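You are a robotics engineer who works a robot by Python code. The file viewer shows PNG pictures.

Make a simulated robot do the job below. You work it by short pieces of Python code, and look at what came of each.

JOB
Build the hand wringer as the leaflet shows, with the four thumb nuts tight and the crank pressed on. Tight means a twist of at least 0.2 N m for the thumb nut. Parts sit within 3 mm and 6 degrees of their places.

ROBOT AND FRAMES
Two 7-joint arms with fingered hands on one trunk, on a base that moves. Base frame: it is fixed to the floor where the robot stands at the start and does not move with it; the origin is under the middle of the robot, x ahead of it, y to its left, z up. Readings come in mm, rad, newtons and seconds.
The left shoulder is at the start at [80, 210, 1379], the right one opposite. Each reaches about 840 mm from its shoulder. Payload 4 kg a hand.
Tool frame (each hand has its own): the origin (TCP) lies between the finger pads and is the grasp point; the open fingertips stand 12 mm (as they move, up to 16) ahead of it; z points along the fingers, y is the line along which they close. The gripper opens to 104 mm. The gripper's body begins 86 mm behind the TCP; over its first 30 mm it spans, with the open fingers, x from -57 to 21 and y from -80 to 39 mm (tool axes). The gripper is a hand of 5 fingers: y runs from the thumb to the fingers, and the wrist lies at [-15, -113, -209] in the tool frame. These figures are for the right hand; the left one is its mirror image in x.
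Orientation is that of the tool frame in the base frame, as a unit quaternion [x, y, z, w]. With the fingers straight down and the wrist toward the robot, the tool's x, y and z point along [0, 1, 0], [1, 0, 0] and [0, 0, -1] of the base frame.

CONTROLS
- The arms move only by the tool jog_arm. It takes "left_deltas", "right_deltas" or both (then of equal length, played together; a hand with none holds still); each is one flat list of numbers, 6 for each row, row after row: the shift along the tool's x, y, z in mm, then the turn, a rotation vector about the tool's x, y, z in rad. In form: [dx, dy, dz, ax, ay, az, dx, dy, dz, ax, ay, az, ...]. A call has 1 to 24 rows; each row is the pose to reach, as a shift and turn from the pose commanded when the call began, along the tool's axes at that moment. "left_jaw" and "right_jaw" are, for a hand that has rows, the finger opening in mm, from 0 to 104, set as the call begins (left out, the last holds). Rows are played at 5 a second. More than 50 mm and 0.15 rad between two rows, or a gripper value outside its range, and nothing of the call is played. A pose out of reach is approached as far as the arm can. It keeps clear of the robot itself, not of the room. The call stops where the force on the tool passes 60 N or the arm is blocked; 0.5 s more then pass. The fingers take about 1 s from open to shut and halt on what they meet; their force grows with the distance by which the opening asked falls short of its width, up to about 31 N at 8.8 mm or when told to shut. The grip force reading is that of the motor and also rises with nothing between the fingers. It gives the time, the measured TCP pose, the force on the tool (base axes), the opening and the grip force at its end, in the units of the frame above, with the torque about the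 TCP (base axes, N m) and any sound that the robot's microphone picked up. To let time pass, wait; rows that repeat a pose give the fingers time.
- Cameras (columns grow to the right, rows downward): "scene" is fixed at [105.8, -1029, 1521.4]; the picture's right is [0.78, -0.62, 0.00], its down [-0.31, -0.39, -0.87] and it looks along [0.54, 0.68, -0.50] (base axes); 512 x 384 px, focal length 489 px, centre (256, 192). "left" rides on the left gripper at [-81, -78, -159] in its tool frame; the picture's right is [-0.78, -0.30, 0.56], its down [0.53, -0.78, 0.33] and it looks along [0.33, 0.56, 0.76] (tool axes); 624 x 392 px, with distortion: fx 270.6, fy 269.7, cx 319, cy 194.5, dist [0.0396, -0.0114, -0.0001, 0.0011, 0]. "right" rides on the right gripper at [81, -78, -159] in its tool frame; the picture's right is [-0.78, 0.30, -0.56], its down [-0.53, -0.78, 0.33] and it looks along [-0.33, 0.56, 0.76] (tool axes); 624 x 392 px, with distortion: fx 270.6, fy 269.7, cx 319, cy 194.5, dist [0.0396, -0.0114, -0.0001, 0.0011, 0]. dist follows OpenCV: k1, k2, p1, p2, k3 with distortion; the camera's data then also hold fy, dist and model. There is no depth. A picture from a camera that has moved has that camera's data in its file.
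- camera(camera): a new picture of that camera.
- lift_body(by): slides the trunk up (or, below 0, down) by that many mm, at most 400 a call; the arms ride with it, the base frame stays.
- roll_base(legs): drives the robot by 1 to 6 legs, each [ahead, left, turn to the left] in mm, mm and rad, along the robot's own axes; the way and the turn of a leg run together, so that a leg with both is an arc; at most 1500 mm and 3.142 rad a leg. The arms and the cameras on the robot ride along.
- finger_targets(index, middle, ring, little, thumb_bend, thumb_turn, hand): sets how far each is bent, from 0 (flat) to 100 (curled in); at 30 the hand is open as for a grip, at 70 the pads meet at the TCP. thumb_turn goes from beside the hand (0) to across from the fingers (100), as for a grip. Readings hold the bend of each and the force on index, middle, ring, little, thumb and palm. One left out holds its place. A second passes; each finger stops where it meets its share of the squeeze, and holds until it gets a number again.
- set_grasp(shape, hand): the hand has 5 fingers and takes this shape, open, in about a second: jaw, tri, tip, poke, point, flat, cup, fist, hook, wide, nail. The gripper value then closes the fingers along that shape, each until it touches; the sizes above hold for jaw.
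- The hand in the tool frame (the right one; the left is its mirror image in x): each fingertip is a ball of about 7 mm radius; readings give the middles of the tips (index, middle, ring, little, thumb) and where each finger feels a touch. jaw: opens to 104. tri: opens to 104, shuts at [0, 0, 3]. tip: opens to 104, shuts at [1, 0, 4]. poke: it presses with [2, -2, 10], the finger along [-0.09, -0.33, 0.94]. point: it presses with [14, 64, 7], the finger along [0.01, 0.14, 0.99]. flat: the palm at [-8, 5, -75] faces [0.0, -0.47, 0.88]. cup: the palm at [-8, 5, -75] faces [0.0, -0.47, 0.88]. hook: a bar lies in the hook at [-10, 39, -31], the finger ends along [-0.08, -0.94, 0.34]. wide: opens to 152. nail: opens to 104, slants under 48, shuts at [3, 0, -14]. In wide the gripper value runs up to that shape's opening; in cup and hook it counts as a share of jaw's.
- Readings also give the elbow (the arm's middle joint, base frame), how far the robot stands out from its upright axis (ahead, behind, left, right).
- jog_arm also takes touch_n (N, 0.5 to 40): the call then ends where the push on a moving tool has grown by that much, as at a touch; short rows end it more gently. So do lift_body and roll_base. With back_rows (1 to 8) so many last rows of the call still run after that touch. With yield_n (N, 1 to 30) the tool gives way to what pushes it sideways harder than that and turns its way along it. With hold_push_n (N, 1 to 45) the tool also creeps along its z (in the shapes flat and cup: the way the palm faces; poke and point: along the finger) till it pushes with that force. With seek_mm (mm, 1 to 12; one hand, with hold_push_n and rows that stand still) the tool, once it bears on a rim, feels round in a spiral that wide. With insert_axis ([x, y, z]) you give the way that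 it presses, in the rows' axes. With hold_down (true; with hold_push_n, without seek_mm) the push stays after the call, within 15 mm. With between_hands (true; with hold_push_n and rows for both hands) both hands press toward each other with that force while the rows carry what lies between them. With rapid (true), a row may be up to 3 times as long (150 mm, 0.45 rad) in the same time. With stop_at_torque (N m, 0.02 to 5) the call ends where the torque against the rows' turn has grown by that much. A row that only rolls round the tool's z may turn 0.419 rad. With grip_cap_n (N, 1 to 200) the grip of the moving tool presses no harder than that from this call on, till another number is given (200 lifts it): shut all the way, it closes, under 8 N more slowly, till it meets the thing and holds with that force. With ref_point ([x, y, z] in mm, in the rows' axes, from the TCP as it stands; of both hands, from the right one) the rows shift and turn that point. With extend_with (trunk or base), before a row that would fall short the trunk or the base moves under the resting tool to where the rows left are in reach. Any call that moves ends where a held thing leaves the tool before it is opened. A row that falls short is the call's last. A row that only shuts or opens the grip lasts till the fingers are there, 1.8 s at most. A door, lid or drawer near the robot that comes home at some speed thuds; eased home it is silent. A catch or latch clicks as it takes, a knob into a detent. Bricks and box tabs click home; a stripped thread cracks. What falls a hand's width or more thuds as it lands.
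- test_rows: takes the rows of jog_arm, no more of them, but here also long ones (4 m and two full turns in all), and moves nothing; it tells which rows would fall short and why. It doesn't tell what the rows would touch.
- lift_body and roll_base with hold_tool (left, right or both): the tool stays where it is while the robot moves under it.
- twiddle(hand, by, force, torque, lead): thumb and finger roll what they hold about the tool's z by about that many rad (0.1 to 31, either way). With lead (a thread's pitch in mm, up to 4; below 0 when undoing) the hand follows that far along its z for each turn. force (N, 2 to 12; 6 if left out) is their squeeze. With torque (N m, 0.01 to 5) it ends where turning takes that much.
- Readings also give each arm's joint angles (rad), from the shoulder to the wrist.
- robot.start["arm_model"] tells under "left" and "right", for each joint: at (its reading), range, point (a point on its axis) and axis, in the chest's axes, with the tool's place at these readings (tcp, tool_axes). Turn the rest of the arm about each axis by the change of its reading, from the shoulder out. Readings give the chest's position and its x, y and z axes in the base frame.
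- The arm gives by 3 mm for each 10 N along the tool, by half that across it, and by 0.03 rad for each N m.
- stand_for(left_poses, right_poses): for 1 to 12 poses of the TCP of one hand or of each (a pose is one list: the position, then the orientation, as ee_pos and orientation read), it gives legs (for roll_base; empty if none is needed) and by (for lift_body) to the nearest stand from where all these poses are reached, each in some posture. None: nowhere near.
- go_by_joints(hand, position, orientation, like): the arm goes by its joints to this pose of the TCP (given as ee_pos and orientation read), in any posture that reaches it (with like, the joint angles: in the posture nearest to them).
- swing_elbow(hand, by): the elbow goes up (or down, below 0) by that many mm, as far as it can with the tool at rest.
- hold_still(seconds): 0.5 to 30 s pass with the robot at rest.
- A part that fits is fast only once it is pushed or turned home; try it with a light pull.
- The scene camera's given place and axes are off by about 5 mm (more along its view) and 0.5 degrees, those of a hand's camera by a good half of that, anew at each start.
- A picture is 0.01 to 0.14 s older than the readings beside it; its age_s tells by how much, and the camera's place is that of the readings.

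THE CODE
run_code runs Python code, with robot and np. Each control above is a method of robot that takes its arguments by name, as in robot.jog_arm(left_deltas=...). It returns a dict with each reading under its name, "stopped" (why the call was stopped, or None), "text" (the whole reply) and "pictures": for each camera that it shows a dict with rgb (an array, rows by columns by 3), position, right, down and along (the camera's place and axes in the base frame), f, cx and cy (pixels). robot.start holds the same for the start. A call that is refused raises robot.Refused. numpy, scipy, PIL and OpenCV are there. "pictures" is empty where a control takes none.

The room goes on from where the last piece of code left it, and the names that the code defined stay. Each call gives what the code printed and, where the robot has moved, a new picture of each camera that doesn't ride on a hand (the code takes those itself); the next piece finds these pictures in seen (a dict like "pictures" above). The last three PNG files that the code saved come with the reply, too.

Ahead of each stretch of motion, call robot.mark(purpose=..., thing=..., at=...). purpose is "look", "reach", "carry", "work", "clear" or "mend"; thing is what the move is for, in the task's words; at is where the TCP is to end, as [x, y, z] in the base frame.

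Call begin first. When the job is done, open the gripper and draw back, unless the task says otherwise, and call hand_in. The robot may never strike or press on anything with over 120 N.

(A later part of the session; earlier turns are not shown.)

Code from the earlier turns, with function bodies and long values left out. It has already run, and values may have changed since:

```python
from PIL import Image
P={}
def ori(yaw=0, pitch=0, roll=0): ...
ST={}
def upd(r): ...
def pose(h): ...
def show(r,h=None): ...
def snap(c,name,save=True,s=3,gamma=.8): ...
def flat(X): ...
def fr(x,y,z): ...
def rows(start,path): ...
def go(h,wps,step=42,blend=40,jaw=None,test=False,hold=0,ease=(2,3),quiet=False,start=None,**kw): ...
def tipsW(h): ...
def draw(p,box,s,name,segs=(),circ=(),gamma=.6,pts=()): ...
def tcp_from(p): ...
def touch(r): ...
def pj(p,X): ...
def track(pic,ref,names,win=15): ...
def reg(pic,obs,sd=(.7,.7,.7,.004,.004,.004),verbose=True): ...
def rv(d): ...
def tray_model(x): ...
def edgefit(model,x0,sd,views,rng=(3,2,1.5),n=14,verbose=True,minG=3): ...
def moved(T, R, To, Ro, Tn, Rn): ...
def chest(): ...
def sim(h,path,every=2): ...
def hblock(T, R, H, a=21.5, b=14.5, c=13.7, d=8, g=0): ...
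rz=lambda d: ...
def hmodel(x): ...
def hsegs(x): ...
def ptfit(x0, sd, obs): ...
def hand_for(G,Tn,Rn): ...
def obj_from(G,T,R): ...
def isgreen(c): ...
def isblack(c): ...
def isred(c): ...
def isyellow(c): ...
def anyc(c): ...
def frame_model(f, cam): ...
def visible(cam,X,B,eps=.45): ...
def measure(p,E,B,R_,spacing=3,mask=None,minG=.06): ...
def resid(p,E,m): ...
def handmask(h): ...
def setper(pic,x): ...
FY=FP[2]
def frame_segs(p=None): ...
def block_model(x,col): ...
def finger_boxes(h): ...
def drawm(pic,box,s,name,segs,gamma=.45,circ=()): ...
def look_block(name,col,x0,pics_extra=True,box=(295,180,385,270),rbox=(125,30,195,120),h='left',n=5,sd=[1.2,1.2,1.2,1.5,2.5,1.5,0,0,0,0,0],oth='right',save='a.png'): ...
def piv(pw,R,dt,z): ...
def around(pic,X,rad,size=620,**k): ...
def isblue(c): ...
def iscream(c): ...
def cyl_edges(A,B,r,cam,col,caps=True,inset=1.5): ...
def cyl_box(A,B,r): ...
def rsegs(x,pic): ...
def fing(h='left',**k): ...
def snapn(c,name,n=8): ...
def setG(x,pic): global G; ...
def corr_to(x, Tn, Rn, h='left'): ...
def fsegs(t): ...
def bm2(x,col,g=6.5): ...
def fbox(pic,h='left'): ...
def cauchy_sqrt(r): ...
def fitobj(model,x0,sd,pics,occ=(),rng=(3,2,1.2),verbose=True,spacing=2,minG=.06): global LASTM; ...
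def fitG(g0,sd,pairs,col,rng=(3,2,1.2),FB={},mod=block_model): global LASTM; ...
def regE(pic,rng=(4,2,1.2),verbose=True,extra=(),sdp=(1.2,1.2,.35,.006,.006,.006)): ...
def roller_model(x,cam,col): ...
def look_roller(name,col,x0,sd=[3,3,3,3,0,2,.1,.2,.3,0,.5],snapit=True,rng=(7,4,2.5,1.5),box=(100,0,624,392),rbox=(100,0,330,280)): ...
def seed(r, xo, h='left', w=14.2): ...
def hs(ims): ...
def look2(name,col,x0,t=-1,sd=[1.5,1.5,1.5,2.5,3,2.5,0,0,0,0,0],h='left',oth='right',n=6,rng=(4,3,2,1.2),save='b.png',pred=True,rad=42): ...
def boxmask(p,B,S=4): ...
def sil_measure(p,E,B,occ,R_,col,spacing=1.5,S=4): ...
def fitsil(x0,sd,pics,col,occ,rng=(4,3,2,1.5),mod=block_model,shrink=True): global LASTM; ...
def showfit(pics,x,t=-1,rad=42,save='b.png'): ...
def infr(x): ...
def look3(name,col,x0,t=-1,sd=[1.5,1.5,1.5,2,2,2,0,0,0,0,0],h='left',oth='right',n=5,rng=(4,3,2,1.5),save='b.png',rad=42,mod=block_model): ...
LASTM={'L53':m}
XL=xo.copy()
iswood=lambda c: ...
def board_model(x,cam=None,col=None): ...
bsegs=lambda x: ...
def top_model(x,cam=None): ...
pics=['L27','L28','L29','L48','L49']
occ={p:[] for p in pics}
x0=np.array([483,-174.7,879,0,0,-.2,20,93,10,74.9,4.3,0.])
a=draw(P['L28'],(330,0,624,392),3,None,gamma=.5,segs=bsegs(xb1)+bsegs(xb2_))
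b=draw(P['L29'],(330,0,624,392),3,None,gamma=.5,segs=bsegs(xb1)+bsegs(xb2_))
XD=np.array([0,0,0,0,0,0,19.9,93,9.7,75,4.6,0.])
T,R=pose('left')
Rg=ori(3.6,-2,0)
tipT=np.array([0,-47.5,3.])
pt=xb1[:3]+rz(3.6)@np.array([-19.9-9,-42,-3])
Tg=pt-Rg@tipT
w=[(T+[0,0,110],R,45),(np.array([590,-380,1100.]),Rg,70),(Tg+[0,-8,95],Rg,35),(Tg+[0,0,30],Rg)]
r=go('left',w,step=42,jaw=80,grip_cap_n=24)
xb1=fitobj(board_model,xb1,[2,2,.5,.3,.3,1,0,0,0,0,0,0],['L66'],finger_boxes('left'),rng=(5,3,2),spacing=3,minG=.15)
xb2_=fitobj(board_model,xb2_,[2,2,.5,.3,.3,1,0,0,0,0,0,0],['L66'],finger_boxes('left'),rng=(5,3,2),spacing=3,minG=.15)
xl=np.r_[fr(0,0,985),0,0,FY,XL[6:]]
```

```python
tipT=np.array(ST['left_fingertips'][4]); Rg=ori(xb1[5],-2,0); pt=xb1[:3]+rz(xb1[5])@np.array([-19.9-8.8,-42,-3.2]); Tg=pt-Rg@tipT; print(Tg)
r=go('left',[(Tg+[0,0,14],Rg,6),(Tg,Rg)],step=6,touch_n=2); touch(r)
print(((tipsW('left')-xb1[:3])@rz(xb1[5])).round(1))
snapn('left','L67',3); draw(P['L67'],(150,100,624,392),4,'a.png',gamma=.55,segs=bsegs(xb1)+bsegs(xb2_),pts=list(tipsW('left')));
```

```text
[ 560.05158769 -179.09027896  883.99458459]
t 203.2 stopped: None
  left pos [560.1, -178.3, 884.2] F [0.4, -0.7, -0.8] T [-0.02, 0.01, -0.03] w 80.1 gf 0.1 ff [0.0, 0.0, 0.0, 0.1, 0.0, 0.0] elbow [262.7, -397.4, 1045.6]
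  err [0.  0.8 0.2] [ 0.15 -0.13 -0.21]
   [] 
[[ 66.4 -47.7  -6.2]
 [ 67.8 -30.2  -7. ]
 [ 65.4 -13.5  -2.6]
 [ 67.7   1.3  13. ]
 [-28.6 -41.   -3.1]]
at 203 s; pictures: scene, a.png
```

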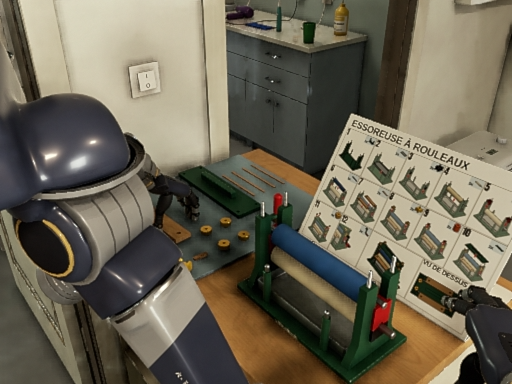

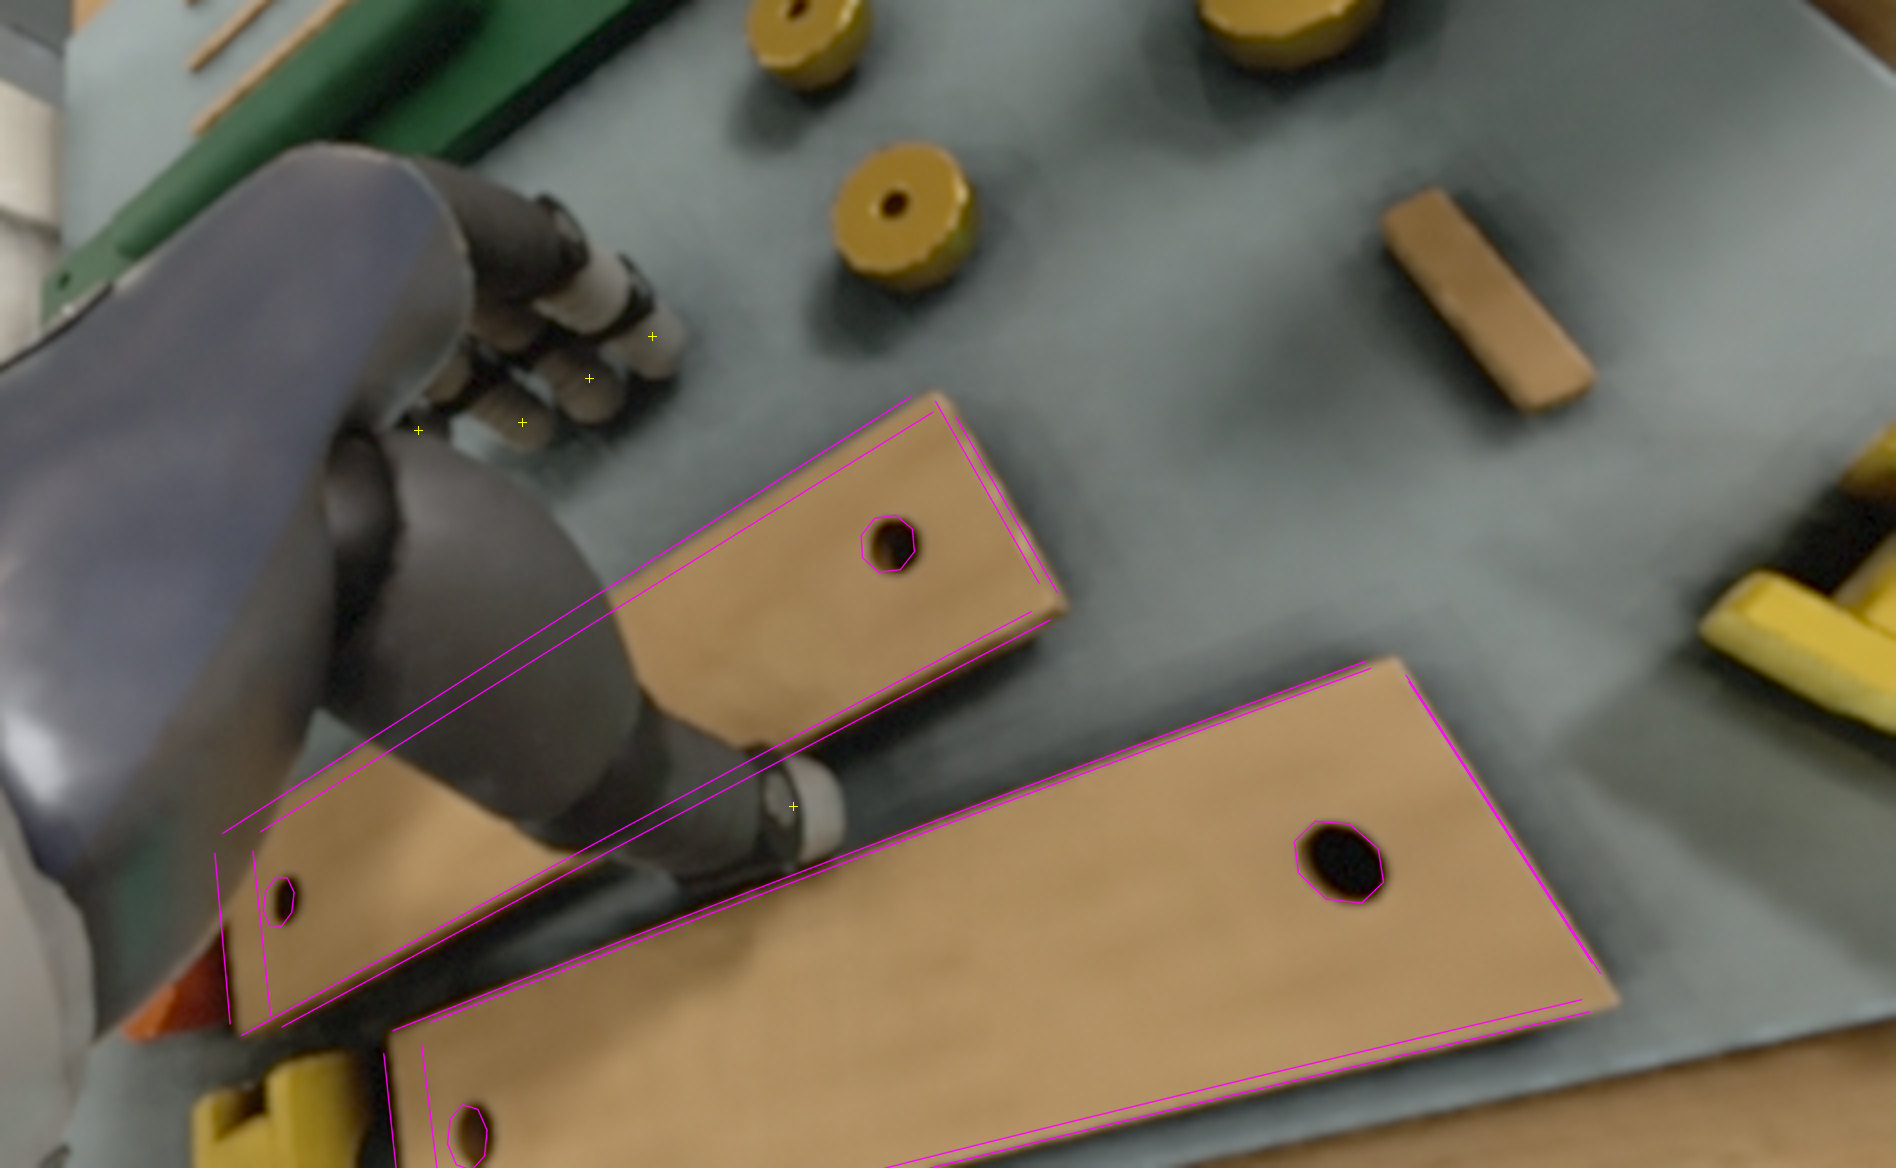

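```python
T,R=pose('left'); pt=T+R@tipT; Rg=ori(xb1[5],.3,0); T1=pt+[0.5,0,0]-Rg@tipT
r=upd(robot.jog_arm(left_deltas=rows((T,R),[(T1,Rg)]))); print(((tipsW('left')-xb1[:3])@rz(xb1[5])).round(1))
r=fing(index=76,middle=76)
if r['left_finger forces'][4]<2: r=upd(robot.hold_still(seconds=.6)); show(r,'left'); touch(r); print(r['left_bend'],r['left_fingertips'])
snapn('left','L68',4)
x=fitobj(board_model,xb1,[3,2,1,1,2,2,0,0,0,0,0,0],['L68'],finger_boxes('left'),rng=(7,5,3,2),spacing=3,minG=.15)
print(((tipsW('left')-x[:3])@rv(x[3:6])).round(1))
draw(P['L68'],(150,100,624,392),4,'a.png',gamma=.55,segs=bsegs(x)+bsegs(xb2_),pts=list(tipsW('left')));
```

```text
[[ 67.5 -47.2  -3.4]
 [ 68.8 -29.7  -4.2]
 [ 66.1 -13.    0.1]
 [ 67.9   1.8  15.7]
 [-27.6 -41.1  -3.7]]
t 205.8 None bend [73.0, 72.0, 39.0, 40.0, 40.0, 99.0] ff [1.0, 0.0, 0.0, 0.0, 1.1, 0.1] w 38.2 F [0.0, -0.1, 0.27] 
  tips [[-6.0, 3.9, -0.8], [10.6, 7.1, -2.6], [28.1, 45.9, 0.0], [42.9, 47.7, -15.6], [-0.1, -49.3, 3.3]] [[-5.6, -1.4, -0.3], None, None, None, [-0.1, -42.0, 2.8]]
t 206.4 stopped: None
  left pos [561.1, -177.9, 885.5] F [0.1, 0.0, 0.0] T [-0.01, -0.03, -0.02] w 34.6 gf 9.5 ff [5.7, 4.2, 0.0, 0.0, 9.3, 0.0] elbow [256.1, -399.8, 1047.0]
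   ['left_touch: [[-8.3, -9.8, 1.1], [11.9, -8.5, 0.4], -, -, [-0.3, -49.8, 0.2]]'] 
[76.0, 76.0, 39.0, 40.0, 38.0, 98.0] [[-5.0, -6.3, -6.1], [10.4, -5.1, -8.0], [28.1, 45.9, 0.0], [42.9, 47.7, -15.6], [-0.3, -54.9, 2.5]]
noise 8.03
fit [539.35, -139.2, 884.08, 0.61, -1.82, 2.03, 19.9, 93.0, 9.7, 75.0, 4.6, 0.0] sd [0.32, 0.26, 0.81, 0.45, 1.26, 0.28] {'L68': 49}
[[ 14.4 -44.5   7.5]
 [ 15.2 -29.1   9.2]
 [ 65.4 -10.   -0.6]
 [ 67.3   5.   14.8]
 [-34.5 -41.4   0.4]]
at 207 s; pictures: scene, a.png
```

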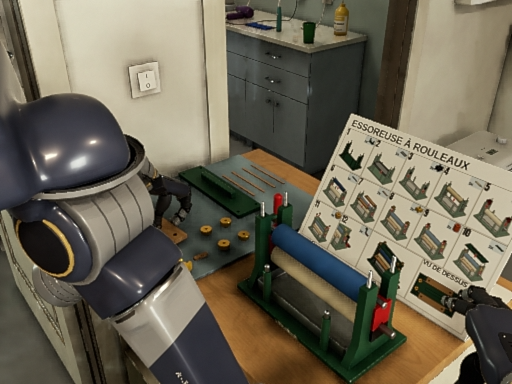

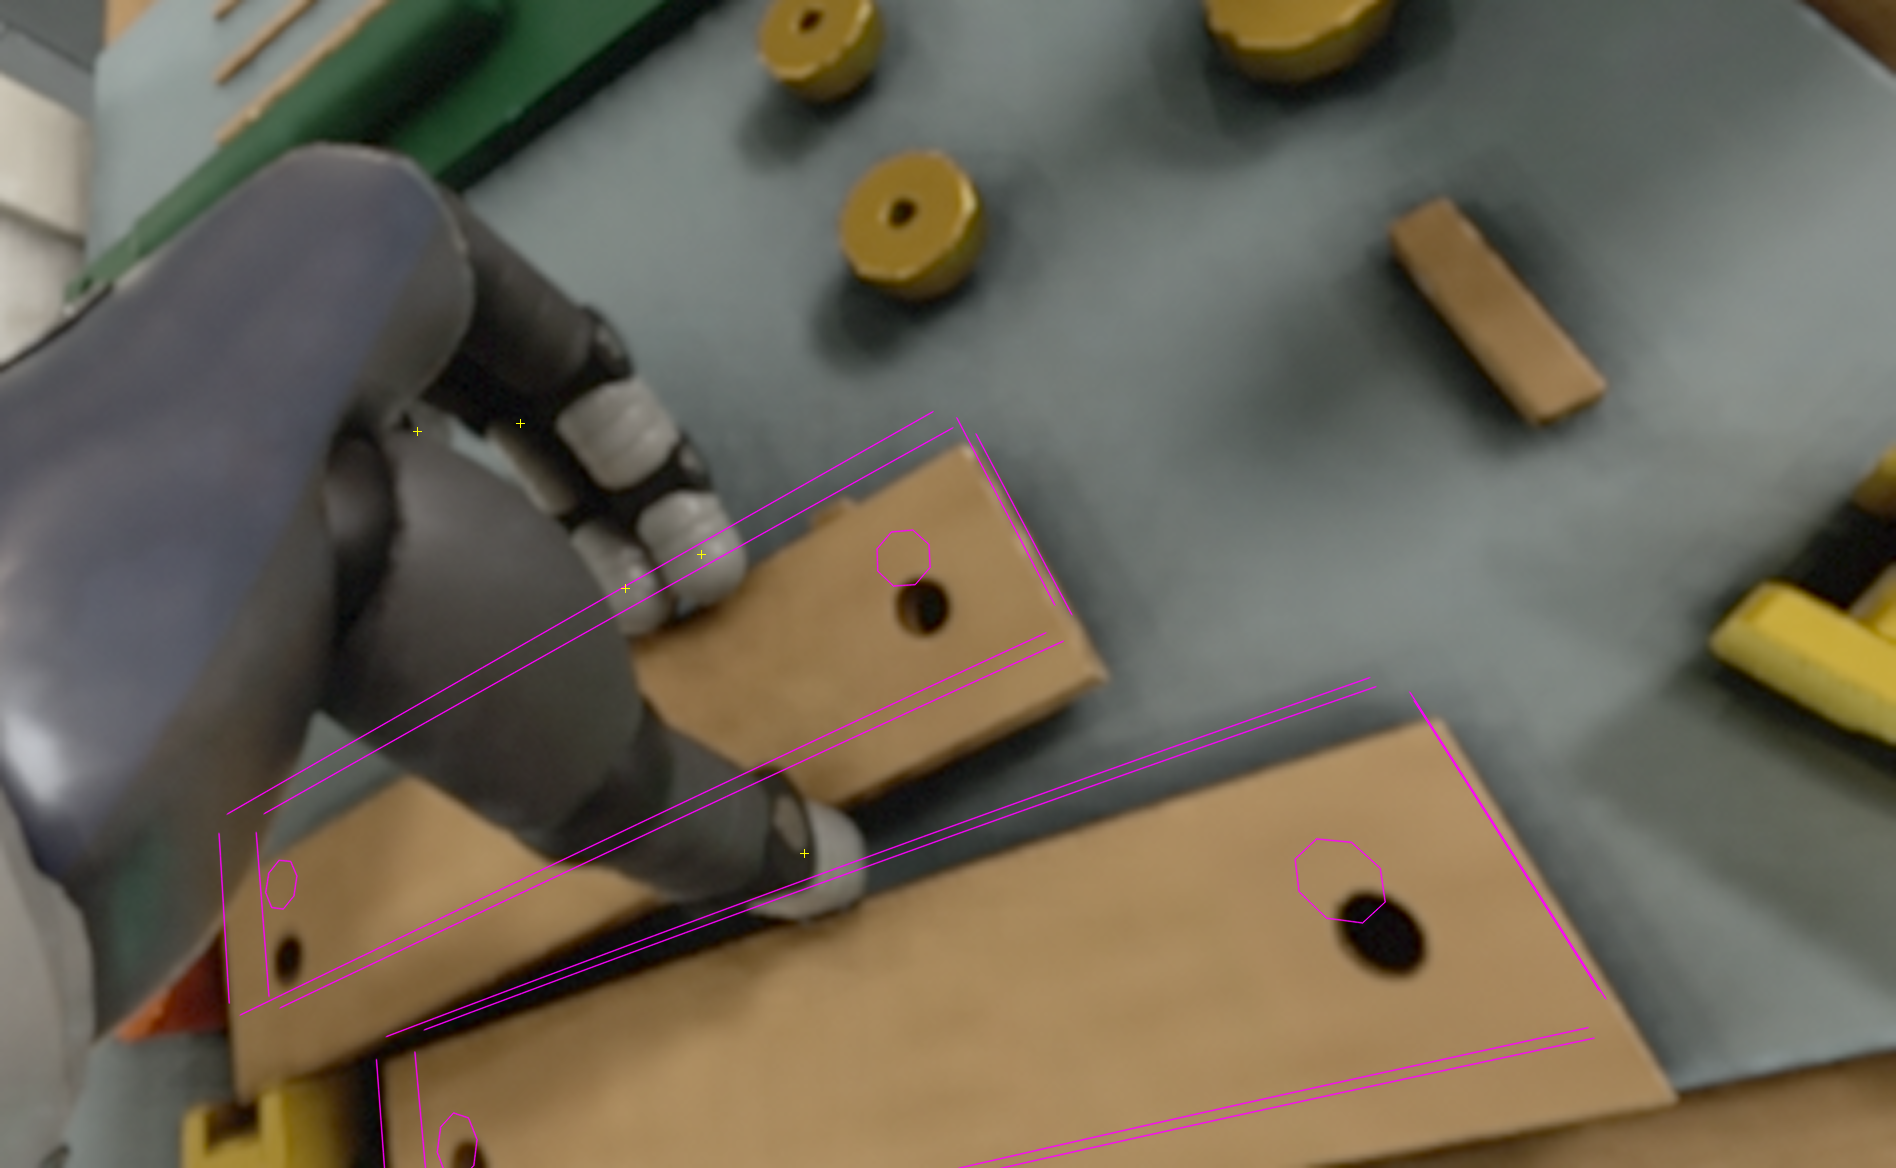

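```python
robot.mark(purpose='mend',thing='wooden board',at=[549,-179,884])
r=fing(index=60,middle=60)
T,R=pose('left')
r=go('left',[(T+[0,0,14],R,4),(T+[-8,0,20],ori(xb1[5],-4,0))],step=5,jaw=64,hold=1); print(r['left_fingertips'])
snapn('left','L69',5); x0=xb1.copy(); x0[0]-=2
xb1=fitobj(board_model,x0,[4,2,.5,.3,.3,2,0,0,0,0,0,0],['L69'],finger_boxes('left'),rng=(9,6,4,2),spacing=3,minG=.15)
x0=xb2_.copy(); x0[0]-=5.5
xb2_=fitobj(board_model,x0,[4,2,.5,.3,.3,2,0,0,0,0,0,0],['L69'],finger_boxes('left'),rng=(9,6,4,2),spacing=3,minG=.15)
draw(P['L69'],(150,100,624,392),4,'a.png',gamma=.55,segs=bsegs(xb1)+bsegs(xb2_),pts=list(tipsW('left')));
```

```text
t 207.7 None bend [62.0, 60.0, 39.0, 40.0, 36.0, 98.0] ff [0.0, 0.0, 0.1, 0.0, 0.2, 0.0] w 59.6 F [0.46, -0.21, 0.15] 
  tips [[-4.8, 17.8, 2.9], [10.1, 18.6, 3.2], [28.1, 45.9, 0.0], [42.9, 47.7, -15.6], [-1.1, -56.6, 2.4]] None
t 209.7 stopped: None
  left pos [552.5, -179.0, 905.7] F [1.0, 0.1, -0.7] T [-0.02, 0.0, 0.0] w 64.5 gf 0.0 ff [0.0, 0.0, 0.1, 0.1, 0.0, 0.1] elbow [270.4, -397.4, 1045.5]
  err [-0.6 -1.   0.3] [ 0.3  -0.42 -0.05]
[[-6.1, 39.5, 3.4], [11.3, 39.3, 3.6], [27.1, 40.6, 0.4], [41.5, 40.4, -13.6], [-0.3, -40.0, 2.8]]
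noise 4.82
fit [536.42, -138.02, 884.45, -0.14, -0.26, 13.17, 19.9, 93.0, 9.7, 75.0, 4.6, 0.0] sd [0.13, 0.14, 0.31, 0.18, 0.25, 0.09] {'L69': 124}
fit [476.62, -173.92, 878.22, -0.76, -0.66, -1.04, 19.9, 93.0, 9.7, 75.0, 4.6, 0.0] sd [0.05, 0.05, 0.22, 0.15, 0.27, 0.05] {'L69': 172}
at 210 s; pictures: scene, a.png
```

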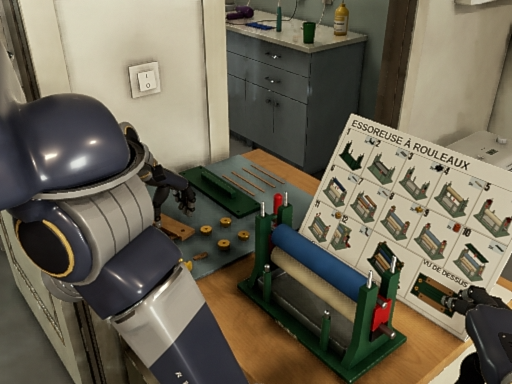

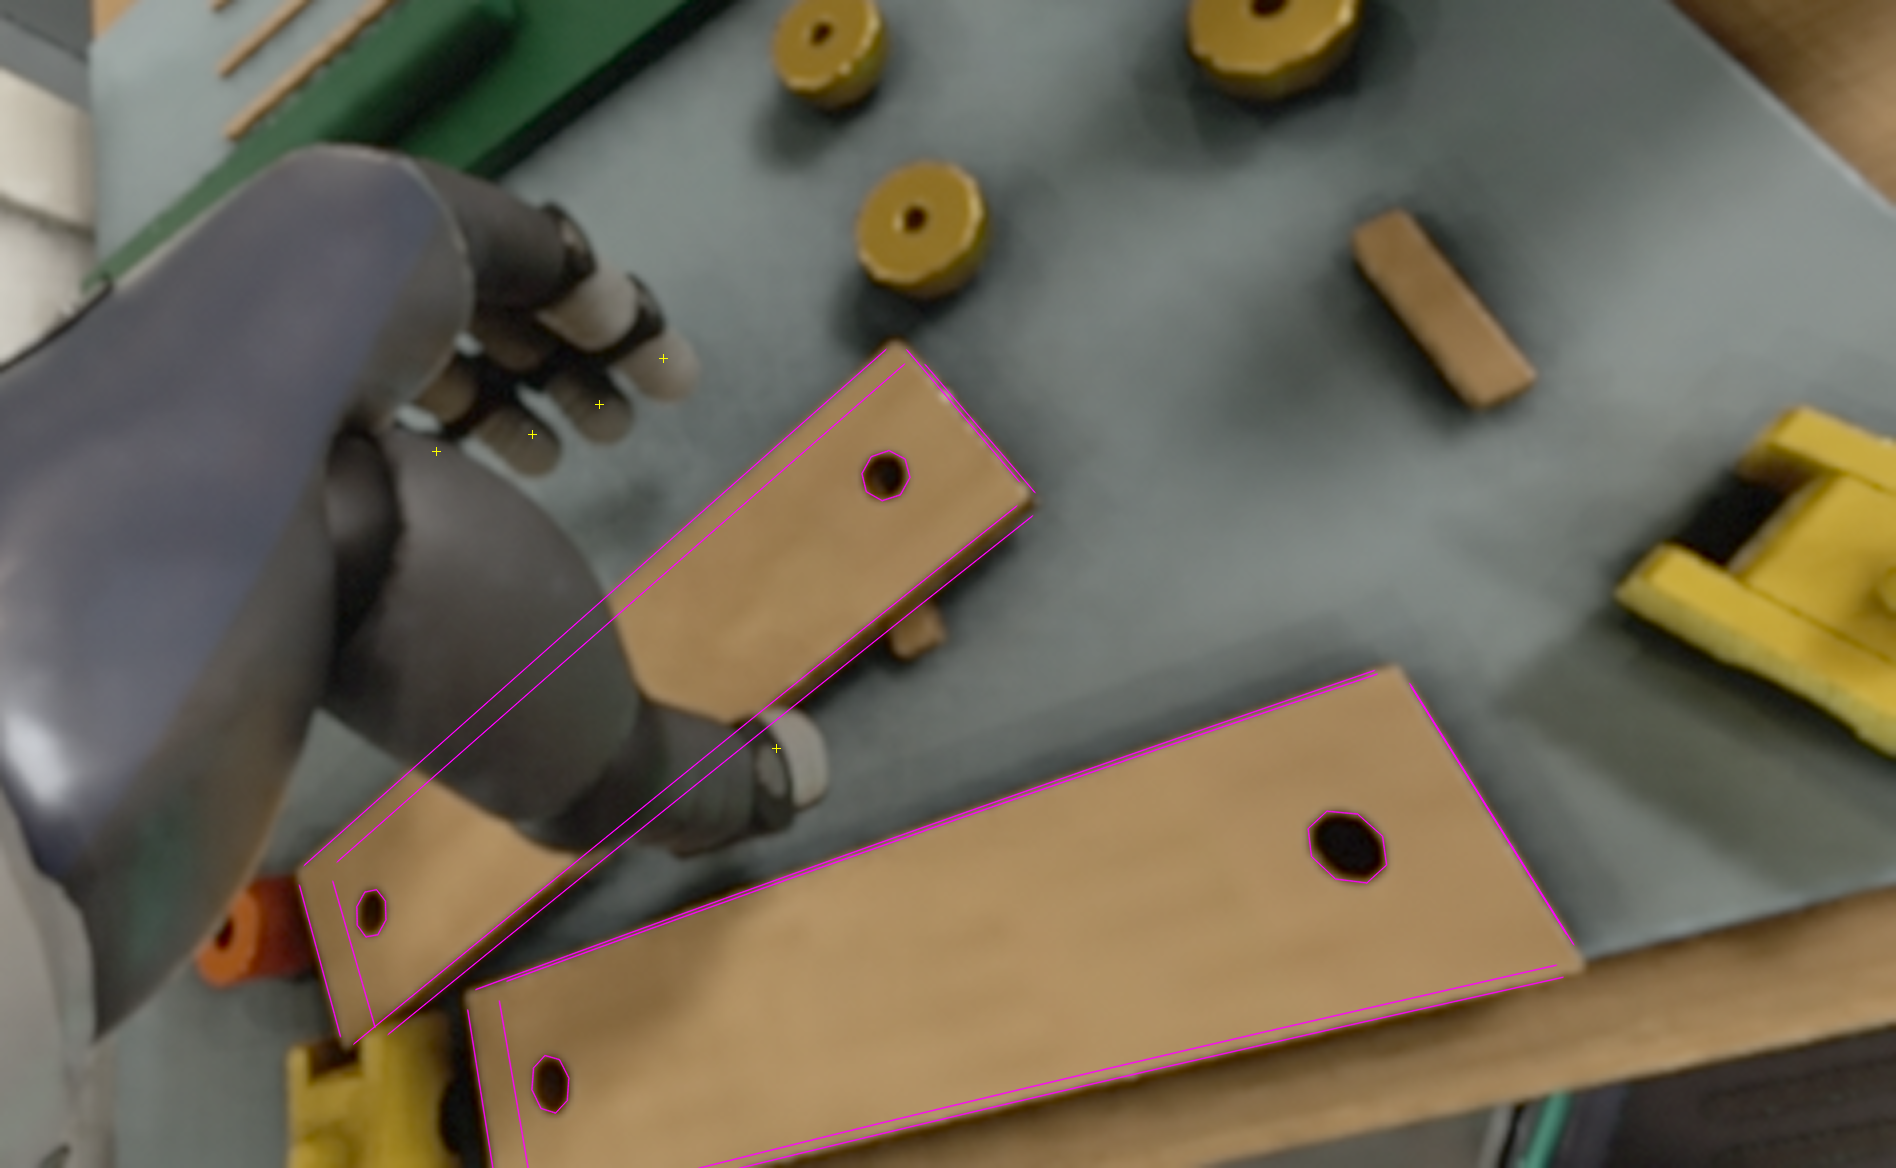

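```python
print(xb1, xb2_)
print(pose('left'))
```

```text
[ 536.41708191 -138.02315943  884.44860051   -0.14394935   -0.26186632
   13.17189785   19.9          93.            9.7          75.
    4.6           0.        ] [ 476.62414129 -173.91628723  878.21535272   -0.75756294   -0.66219903
   -1.03997658   19.9          93.            9.7          75.
    4.6           0.        ]
(array([ 552.5, -179. ,  905.7]), array([[-0.06348005,  0.99604006, -0.06224538],
       [ 0.99797154,  0.063656  ,  0.00084577],
       [ 0.00480472, -0.06206543, -0.99806052]]))
at 210 s; pictures: none, as the robot has not moved
```

```python
snapn('left','L70',5); snap('scene','S5',save=True,s=3)
draw(P['L70'],(0,0,624,392),3,'a.png',segs=bsegs(xb1)+bsegs(xb2_),gamma=.7)
print(ST['left_fingertips'],ST['left_bend'])
```

```text
[[-6.1, 39.5, 3.4], [11.3, 39.3, 3.6], [27.1, 40.6, 0.4], [41.5, 40.4, -13.6], [-0.3, -40.0, 2.8]] [45.0, 45.0, 45.0, 46.0, 46.0, 99.0]
at 210 s; pictures: scene.png, a.png
```

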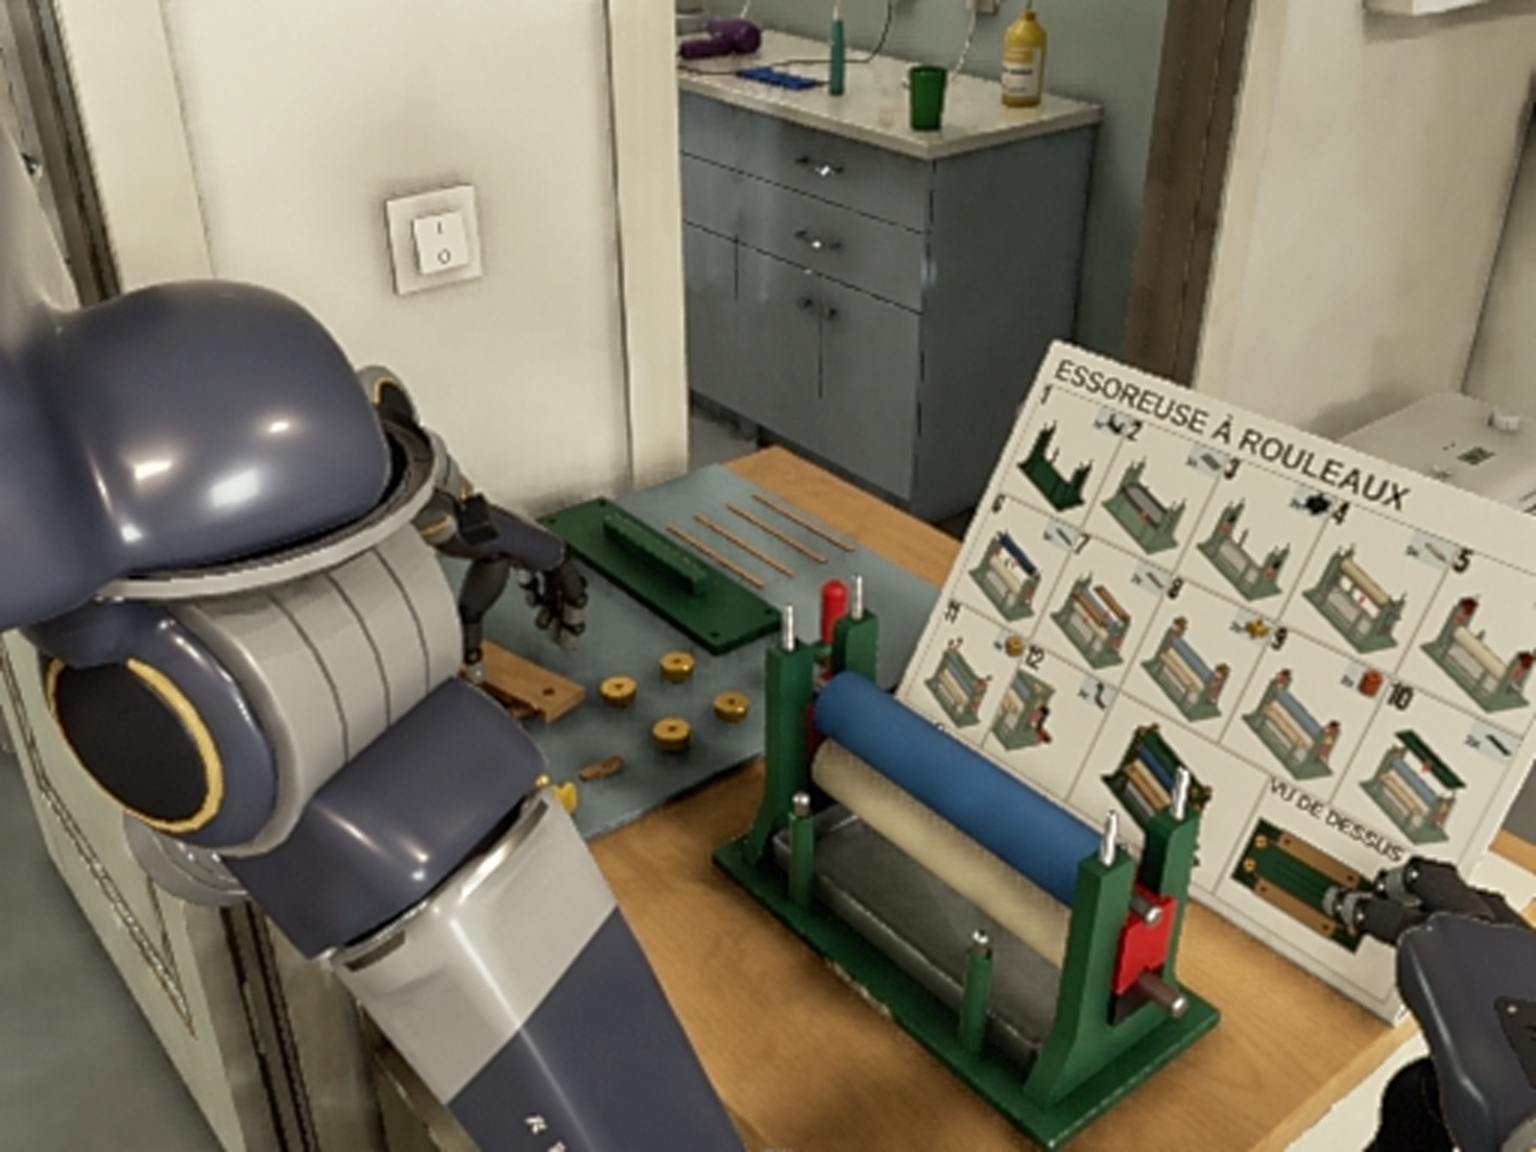

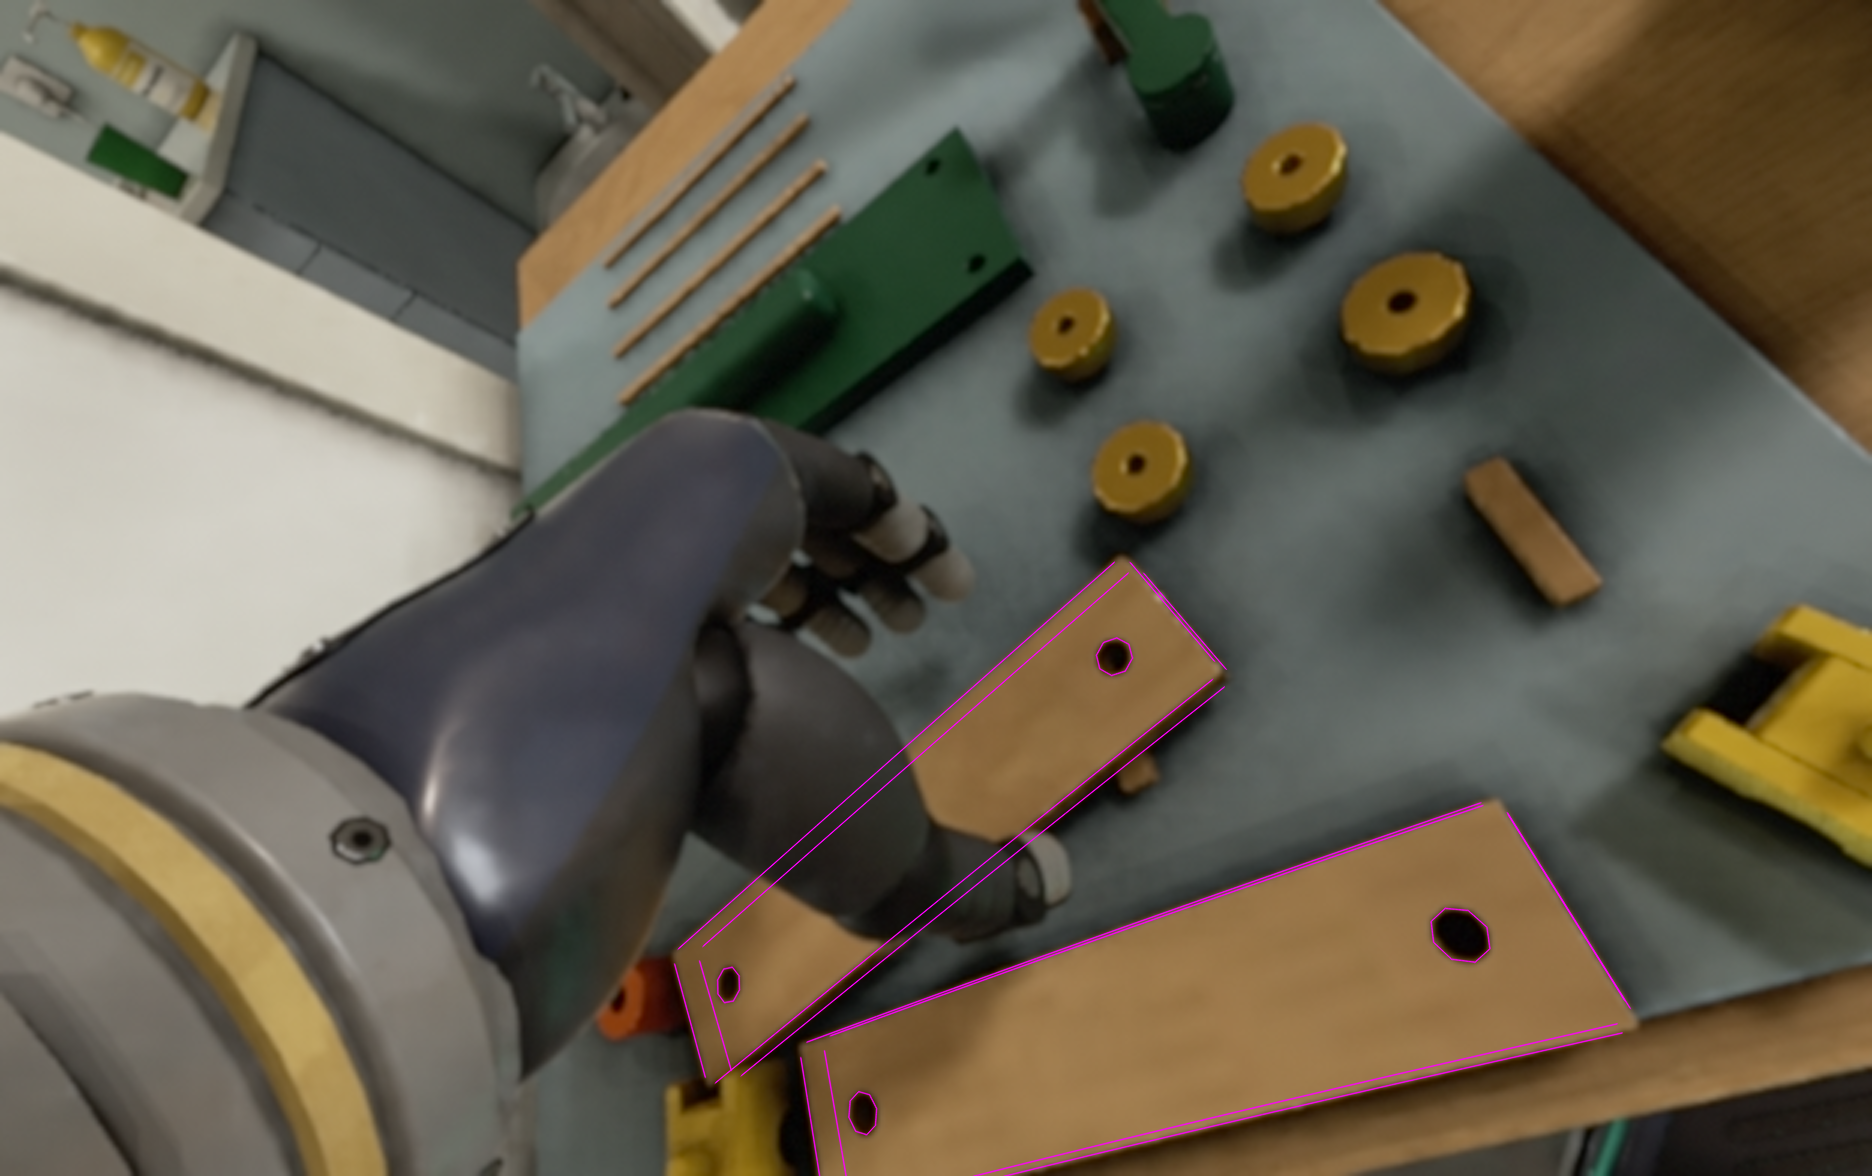

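```python
def bpose(x,s=-12,dz=-3.0,gap=8.6,pitch=-4,ty=-45):
    Rb=rz(x[5]); th=x[:3]+Rb@np.array([-19.9-gap,s,dz]); R=ori(x[5],pitch,0)
    return th-R@np.array([-.3,ty,2.7]),R
Tg,Rg=bpose(xb1); print(Tg)
robot.mark(purpose='mend',thing='wooden board',at=Tg.tolist())
r=go('left',[(Tg+[0,0,15],Rg)],step=15,jaw=74,hold=1)
print(ST['left_fingertips'],ST['left_bend']); print(((tipsW('left')-xb1[:3])@rz(xb1[5])).round(1))
snapn('left','L71',5)
x=fitobj(board_model,xb1,[2,2,.5,.3,.3,2,0,0,0,0,0,0],['L71'],finger_boxes('left'))
draw(P['L71'],(200,130,560,392),5,'a.png',segs=bsegs(x)+bsegs(xb2_),circ=[(t,7) for t in tipsW('left')],gamma=.7)
T,R=tcp_from(P['L71']); print(((T+np.array(ST['left_fingertips'])@R.T-x[:3])@rz(x[5])).round(1))
```

```text
[ 555.22575135 -145.63749248  881.00298213]
t 211.2 stopped: None
  left pos [553.3, -144.3, 895.3] F [0.2, 0.8, 0.3] T [0.01, 0.0, 0.0] w 73.3 gf 0.0 ff [0.0, 0.0, 0.0, 0.0, 0.0, 0.0] elbow [288.7, -395.2, 1046.9]
  err [-1.9  1.3 -0.7] [ 0.03  0.16 -0.01]
[[-6.6, 44.4, 4.2], [11.3, 44.3, 4.6], [27.8, 44.1, 0.2], [42.8, 44.9, -14.1], [0.1, -45.5, 2.8]] [41.0, 42.0, 42.0, 41.0, 42.0, 99.0]
[[ 59.  -16.6   3.4]
 [ 58.9   1.3   3.1]
 [ 59.   17.8   7.5]
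 [ 60.8  32.8  21.7]
 [-30.6  -9.9  11.4]]
fit [536.97, -138.52, 884.43, -0.01, -0.39, 13.23, 19.9, 93.0, 9.7, 75.0, 4.6, 0.0] sd [0.09, 0.06, 0.23, 0.16, 0.25, 0.07] {'L71': 170}
[[ 58.8 -16.9   3.2]
 [ 58.8   1.    2.8]
 [ 58.9  17.5   7.3]
 [ 60.8  32.5  21.5]
 [-30.7 -10.   11. ]]
at 211 s; pictures: scene, a.png
```

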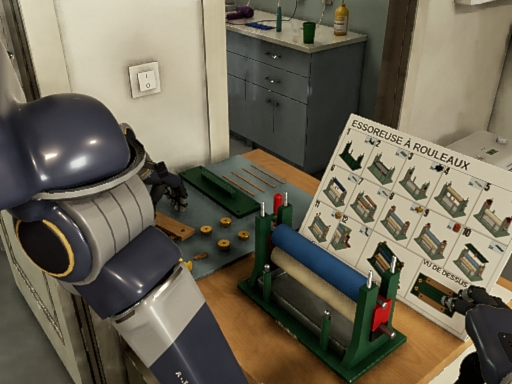

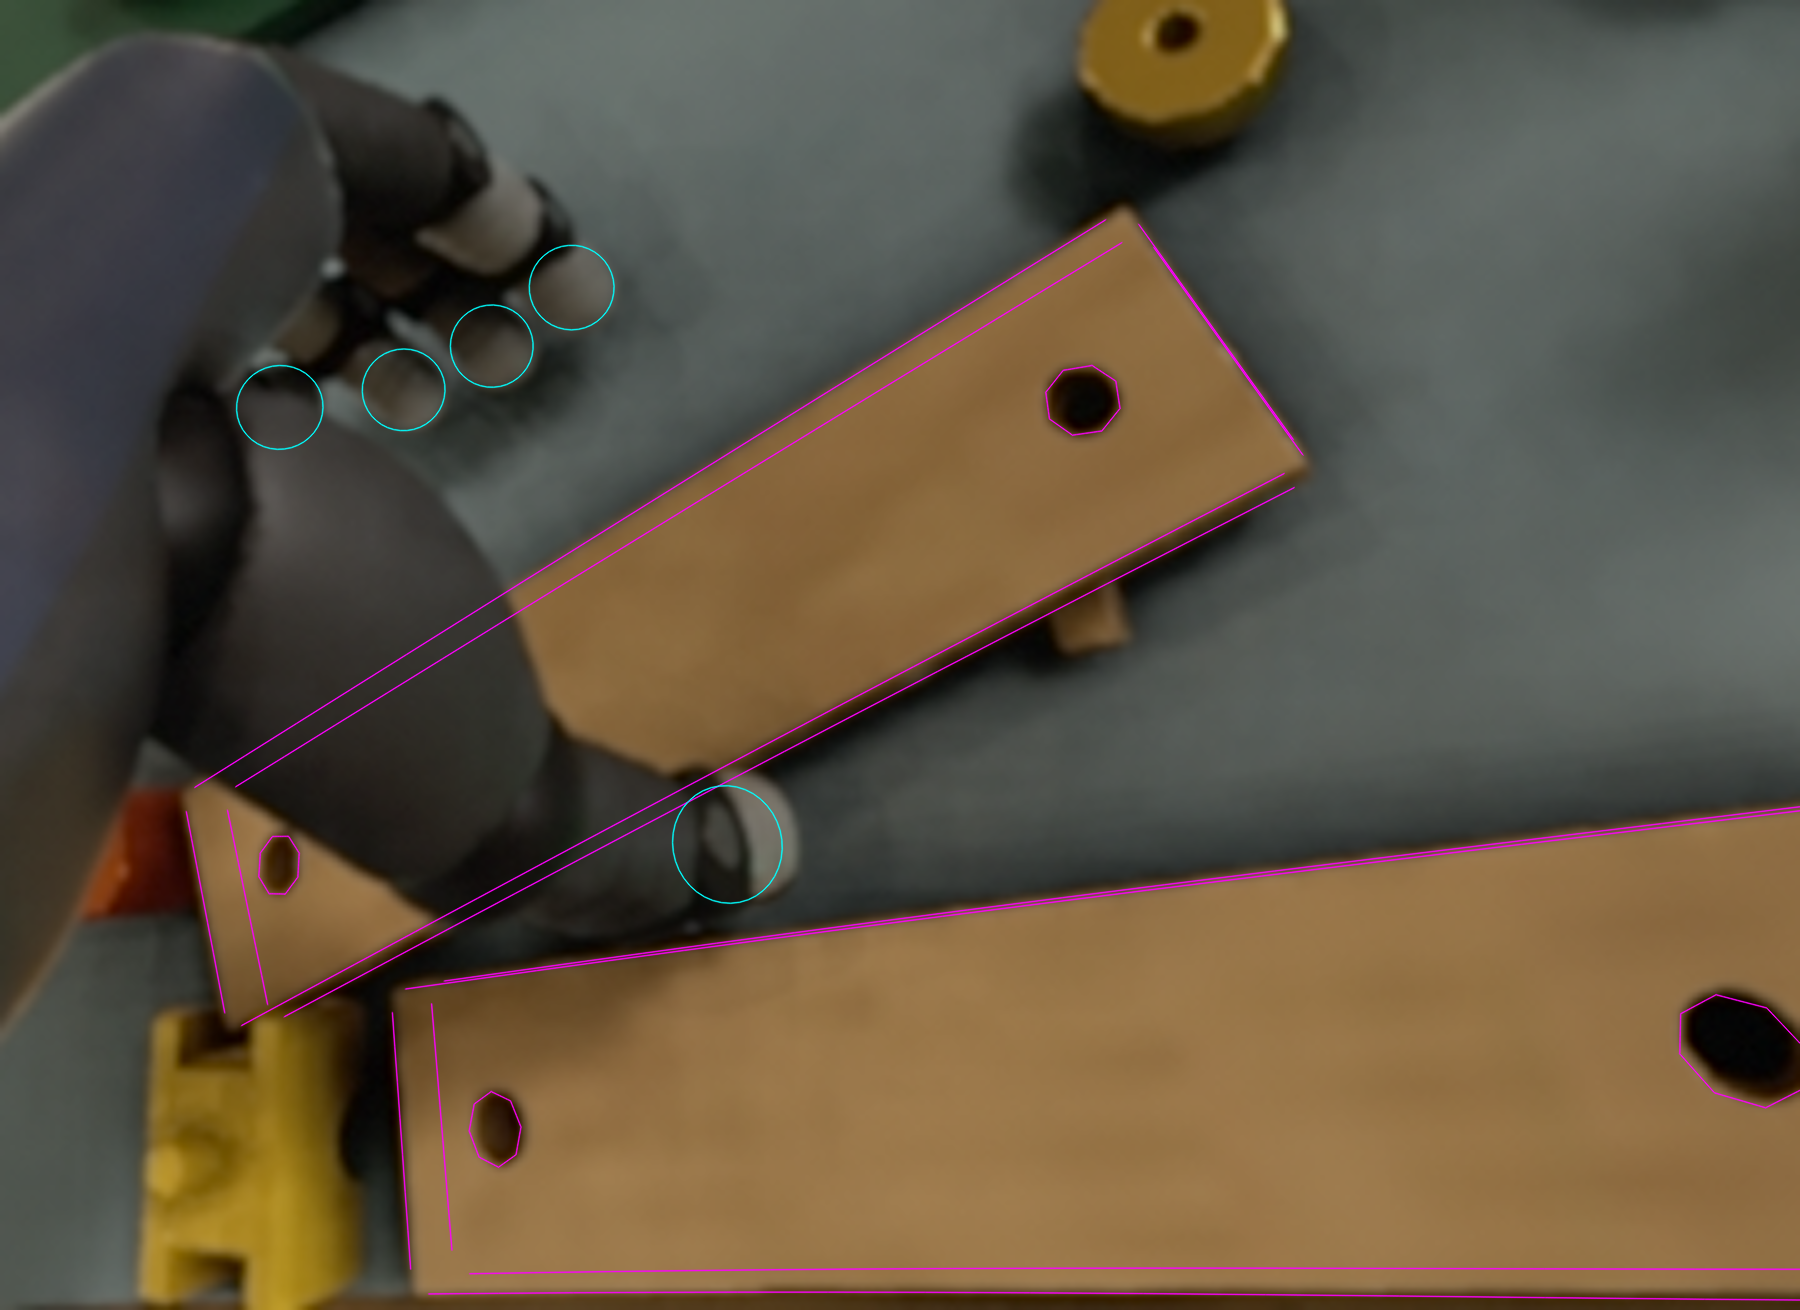

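```python
xb1=x
Tg,Rg=bpose(xb1,s=-11,dz=-3.6,gap=9,pitch=-2,ty=-45.5); print(Tg)
r=go('left',[(Tg+[0.3,0,0.4],Rg)],step=6,touch_n=3,hold=1)
print(((tipsW('left')-xb1[:3])@rz(xb1[5])).round(1)); touch(r)
```

```text
[ 555.63911654 -145.1232097   881.94535528]
t 212.6 stopped: None
  left pos [556.0, -146.0, 881.6] F [0.2, 0.2, -0.4] T [0.05, -0.02, 0.0] w 73.3 gf 0.1 ff [0.1, 0.1, 0.1, 0.1, 0.0, 0.0] elbow [278.3, -395.7, 1047.2]
  err [ 0.1 -0.9 -0.7] [-0.38  0.32 -0.16]
[[ 61.  -18.4  -8.9]
 [ 60.9  -0.5  -9.3]
 [ 60.9  16.   -5. ]
 [ 62.4  31.1   9.2]
 [-28.8 -11.4  -3.7]]
   []
at 213 s; pictures: scene
```

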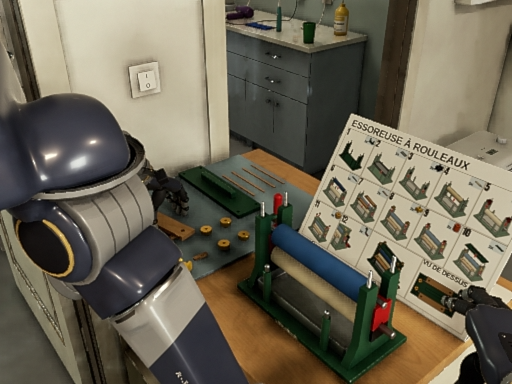

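```python
r=fing(index=71,middle=71,thumb_bend=47)
print(((tipsW('left')-xb1[:3])@rz(xb1[5])).round(1))
snapn('left','L72',5)
x=fitobj(board_model,xb1,[3,2,1.5,2,3,4,0,0,0,0,0,0],['L72'],finger_boxes('left'),rng=(8,5,3,1.5))
draw(P['L72'],(200,130,560,392),5,'a.png',segs=bsegs(x)+bsegs(xb2_),circ=[(t,7) for t in tipsW('left')],gamma=.7)
T,R=tcp_from(P['L72']); print(((T+np.array(ST['left_fingertips'])@R.T-x[:3])@rv(x[3:6])).round(1))
```

```text
t 213.9 None bend [64.0, 56.0, 42.0, 41.0, 47.0, 99.0] ff [1.3, 4.0, 0.0, 0.0, 1.2, 0.0] w 38.3 F [0.91, 0.26, 2.32] 
  tips [[-6.7, 13.4, 4.7], [13.1, 23.0, 7.5], [27.8, 44.1, 0.2], [42.8, 44.9, -14.1], [-0.9, -39.8, 4.0]] [[-7.4, 8.4, 5.3], [9.6, 21.9, 15.6], None, None, [-0.8, -32.1, 2.6]]
[[ 32.5 -18.1  -5. ]
 [ 42.1   1.7  -8.1]
 [ 63.5  16.3  -1.5]
 [ 64.8  31.3  12.8]
 [-20.6 -12.   -2.7]]
noise 4.18
fit [543.55, -137.38, 884.91, -0.03, -0.61, 16.33, 19.9, 93.0, 9.7, 75.0, 4.6, 0.0] sd [0.13, 0.06, 0.3, 0.24, 0.4, 0.09] {'L72': 170}
[[ 24.4 -19.5  -5.8]
 [ 35.   -0.3  -9. ]
 [ 57.2  13.1  -2.5]
 [ 59.4  28.   11.8]
 [-28.3 -10.7  -3. ]]
at 214 s; pictures: scene, a.png
```

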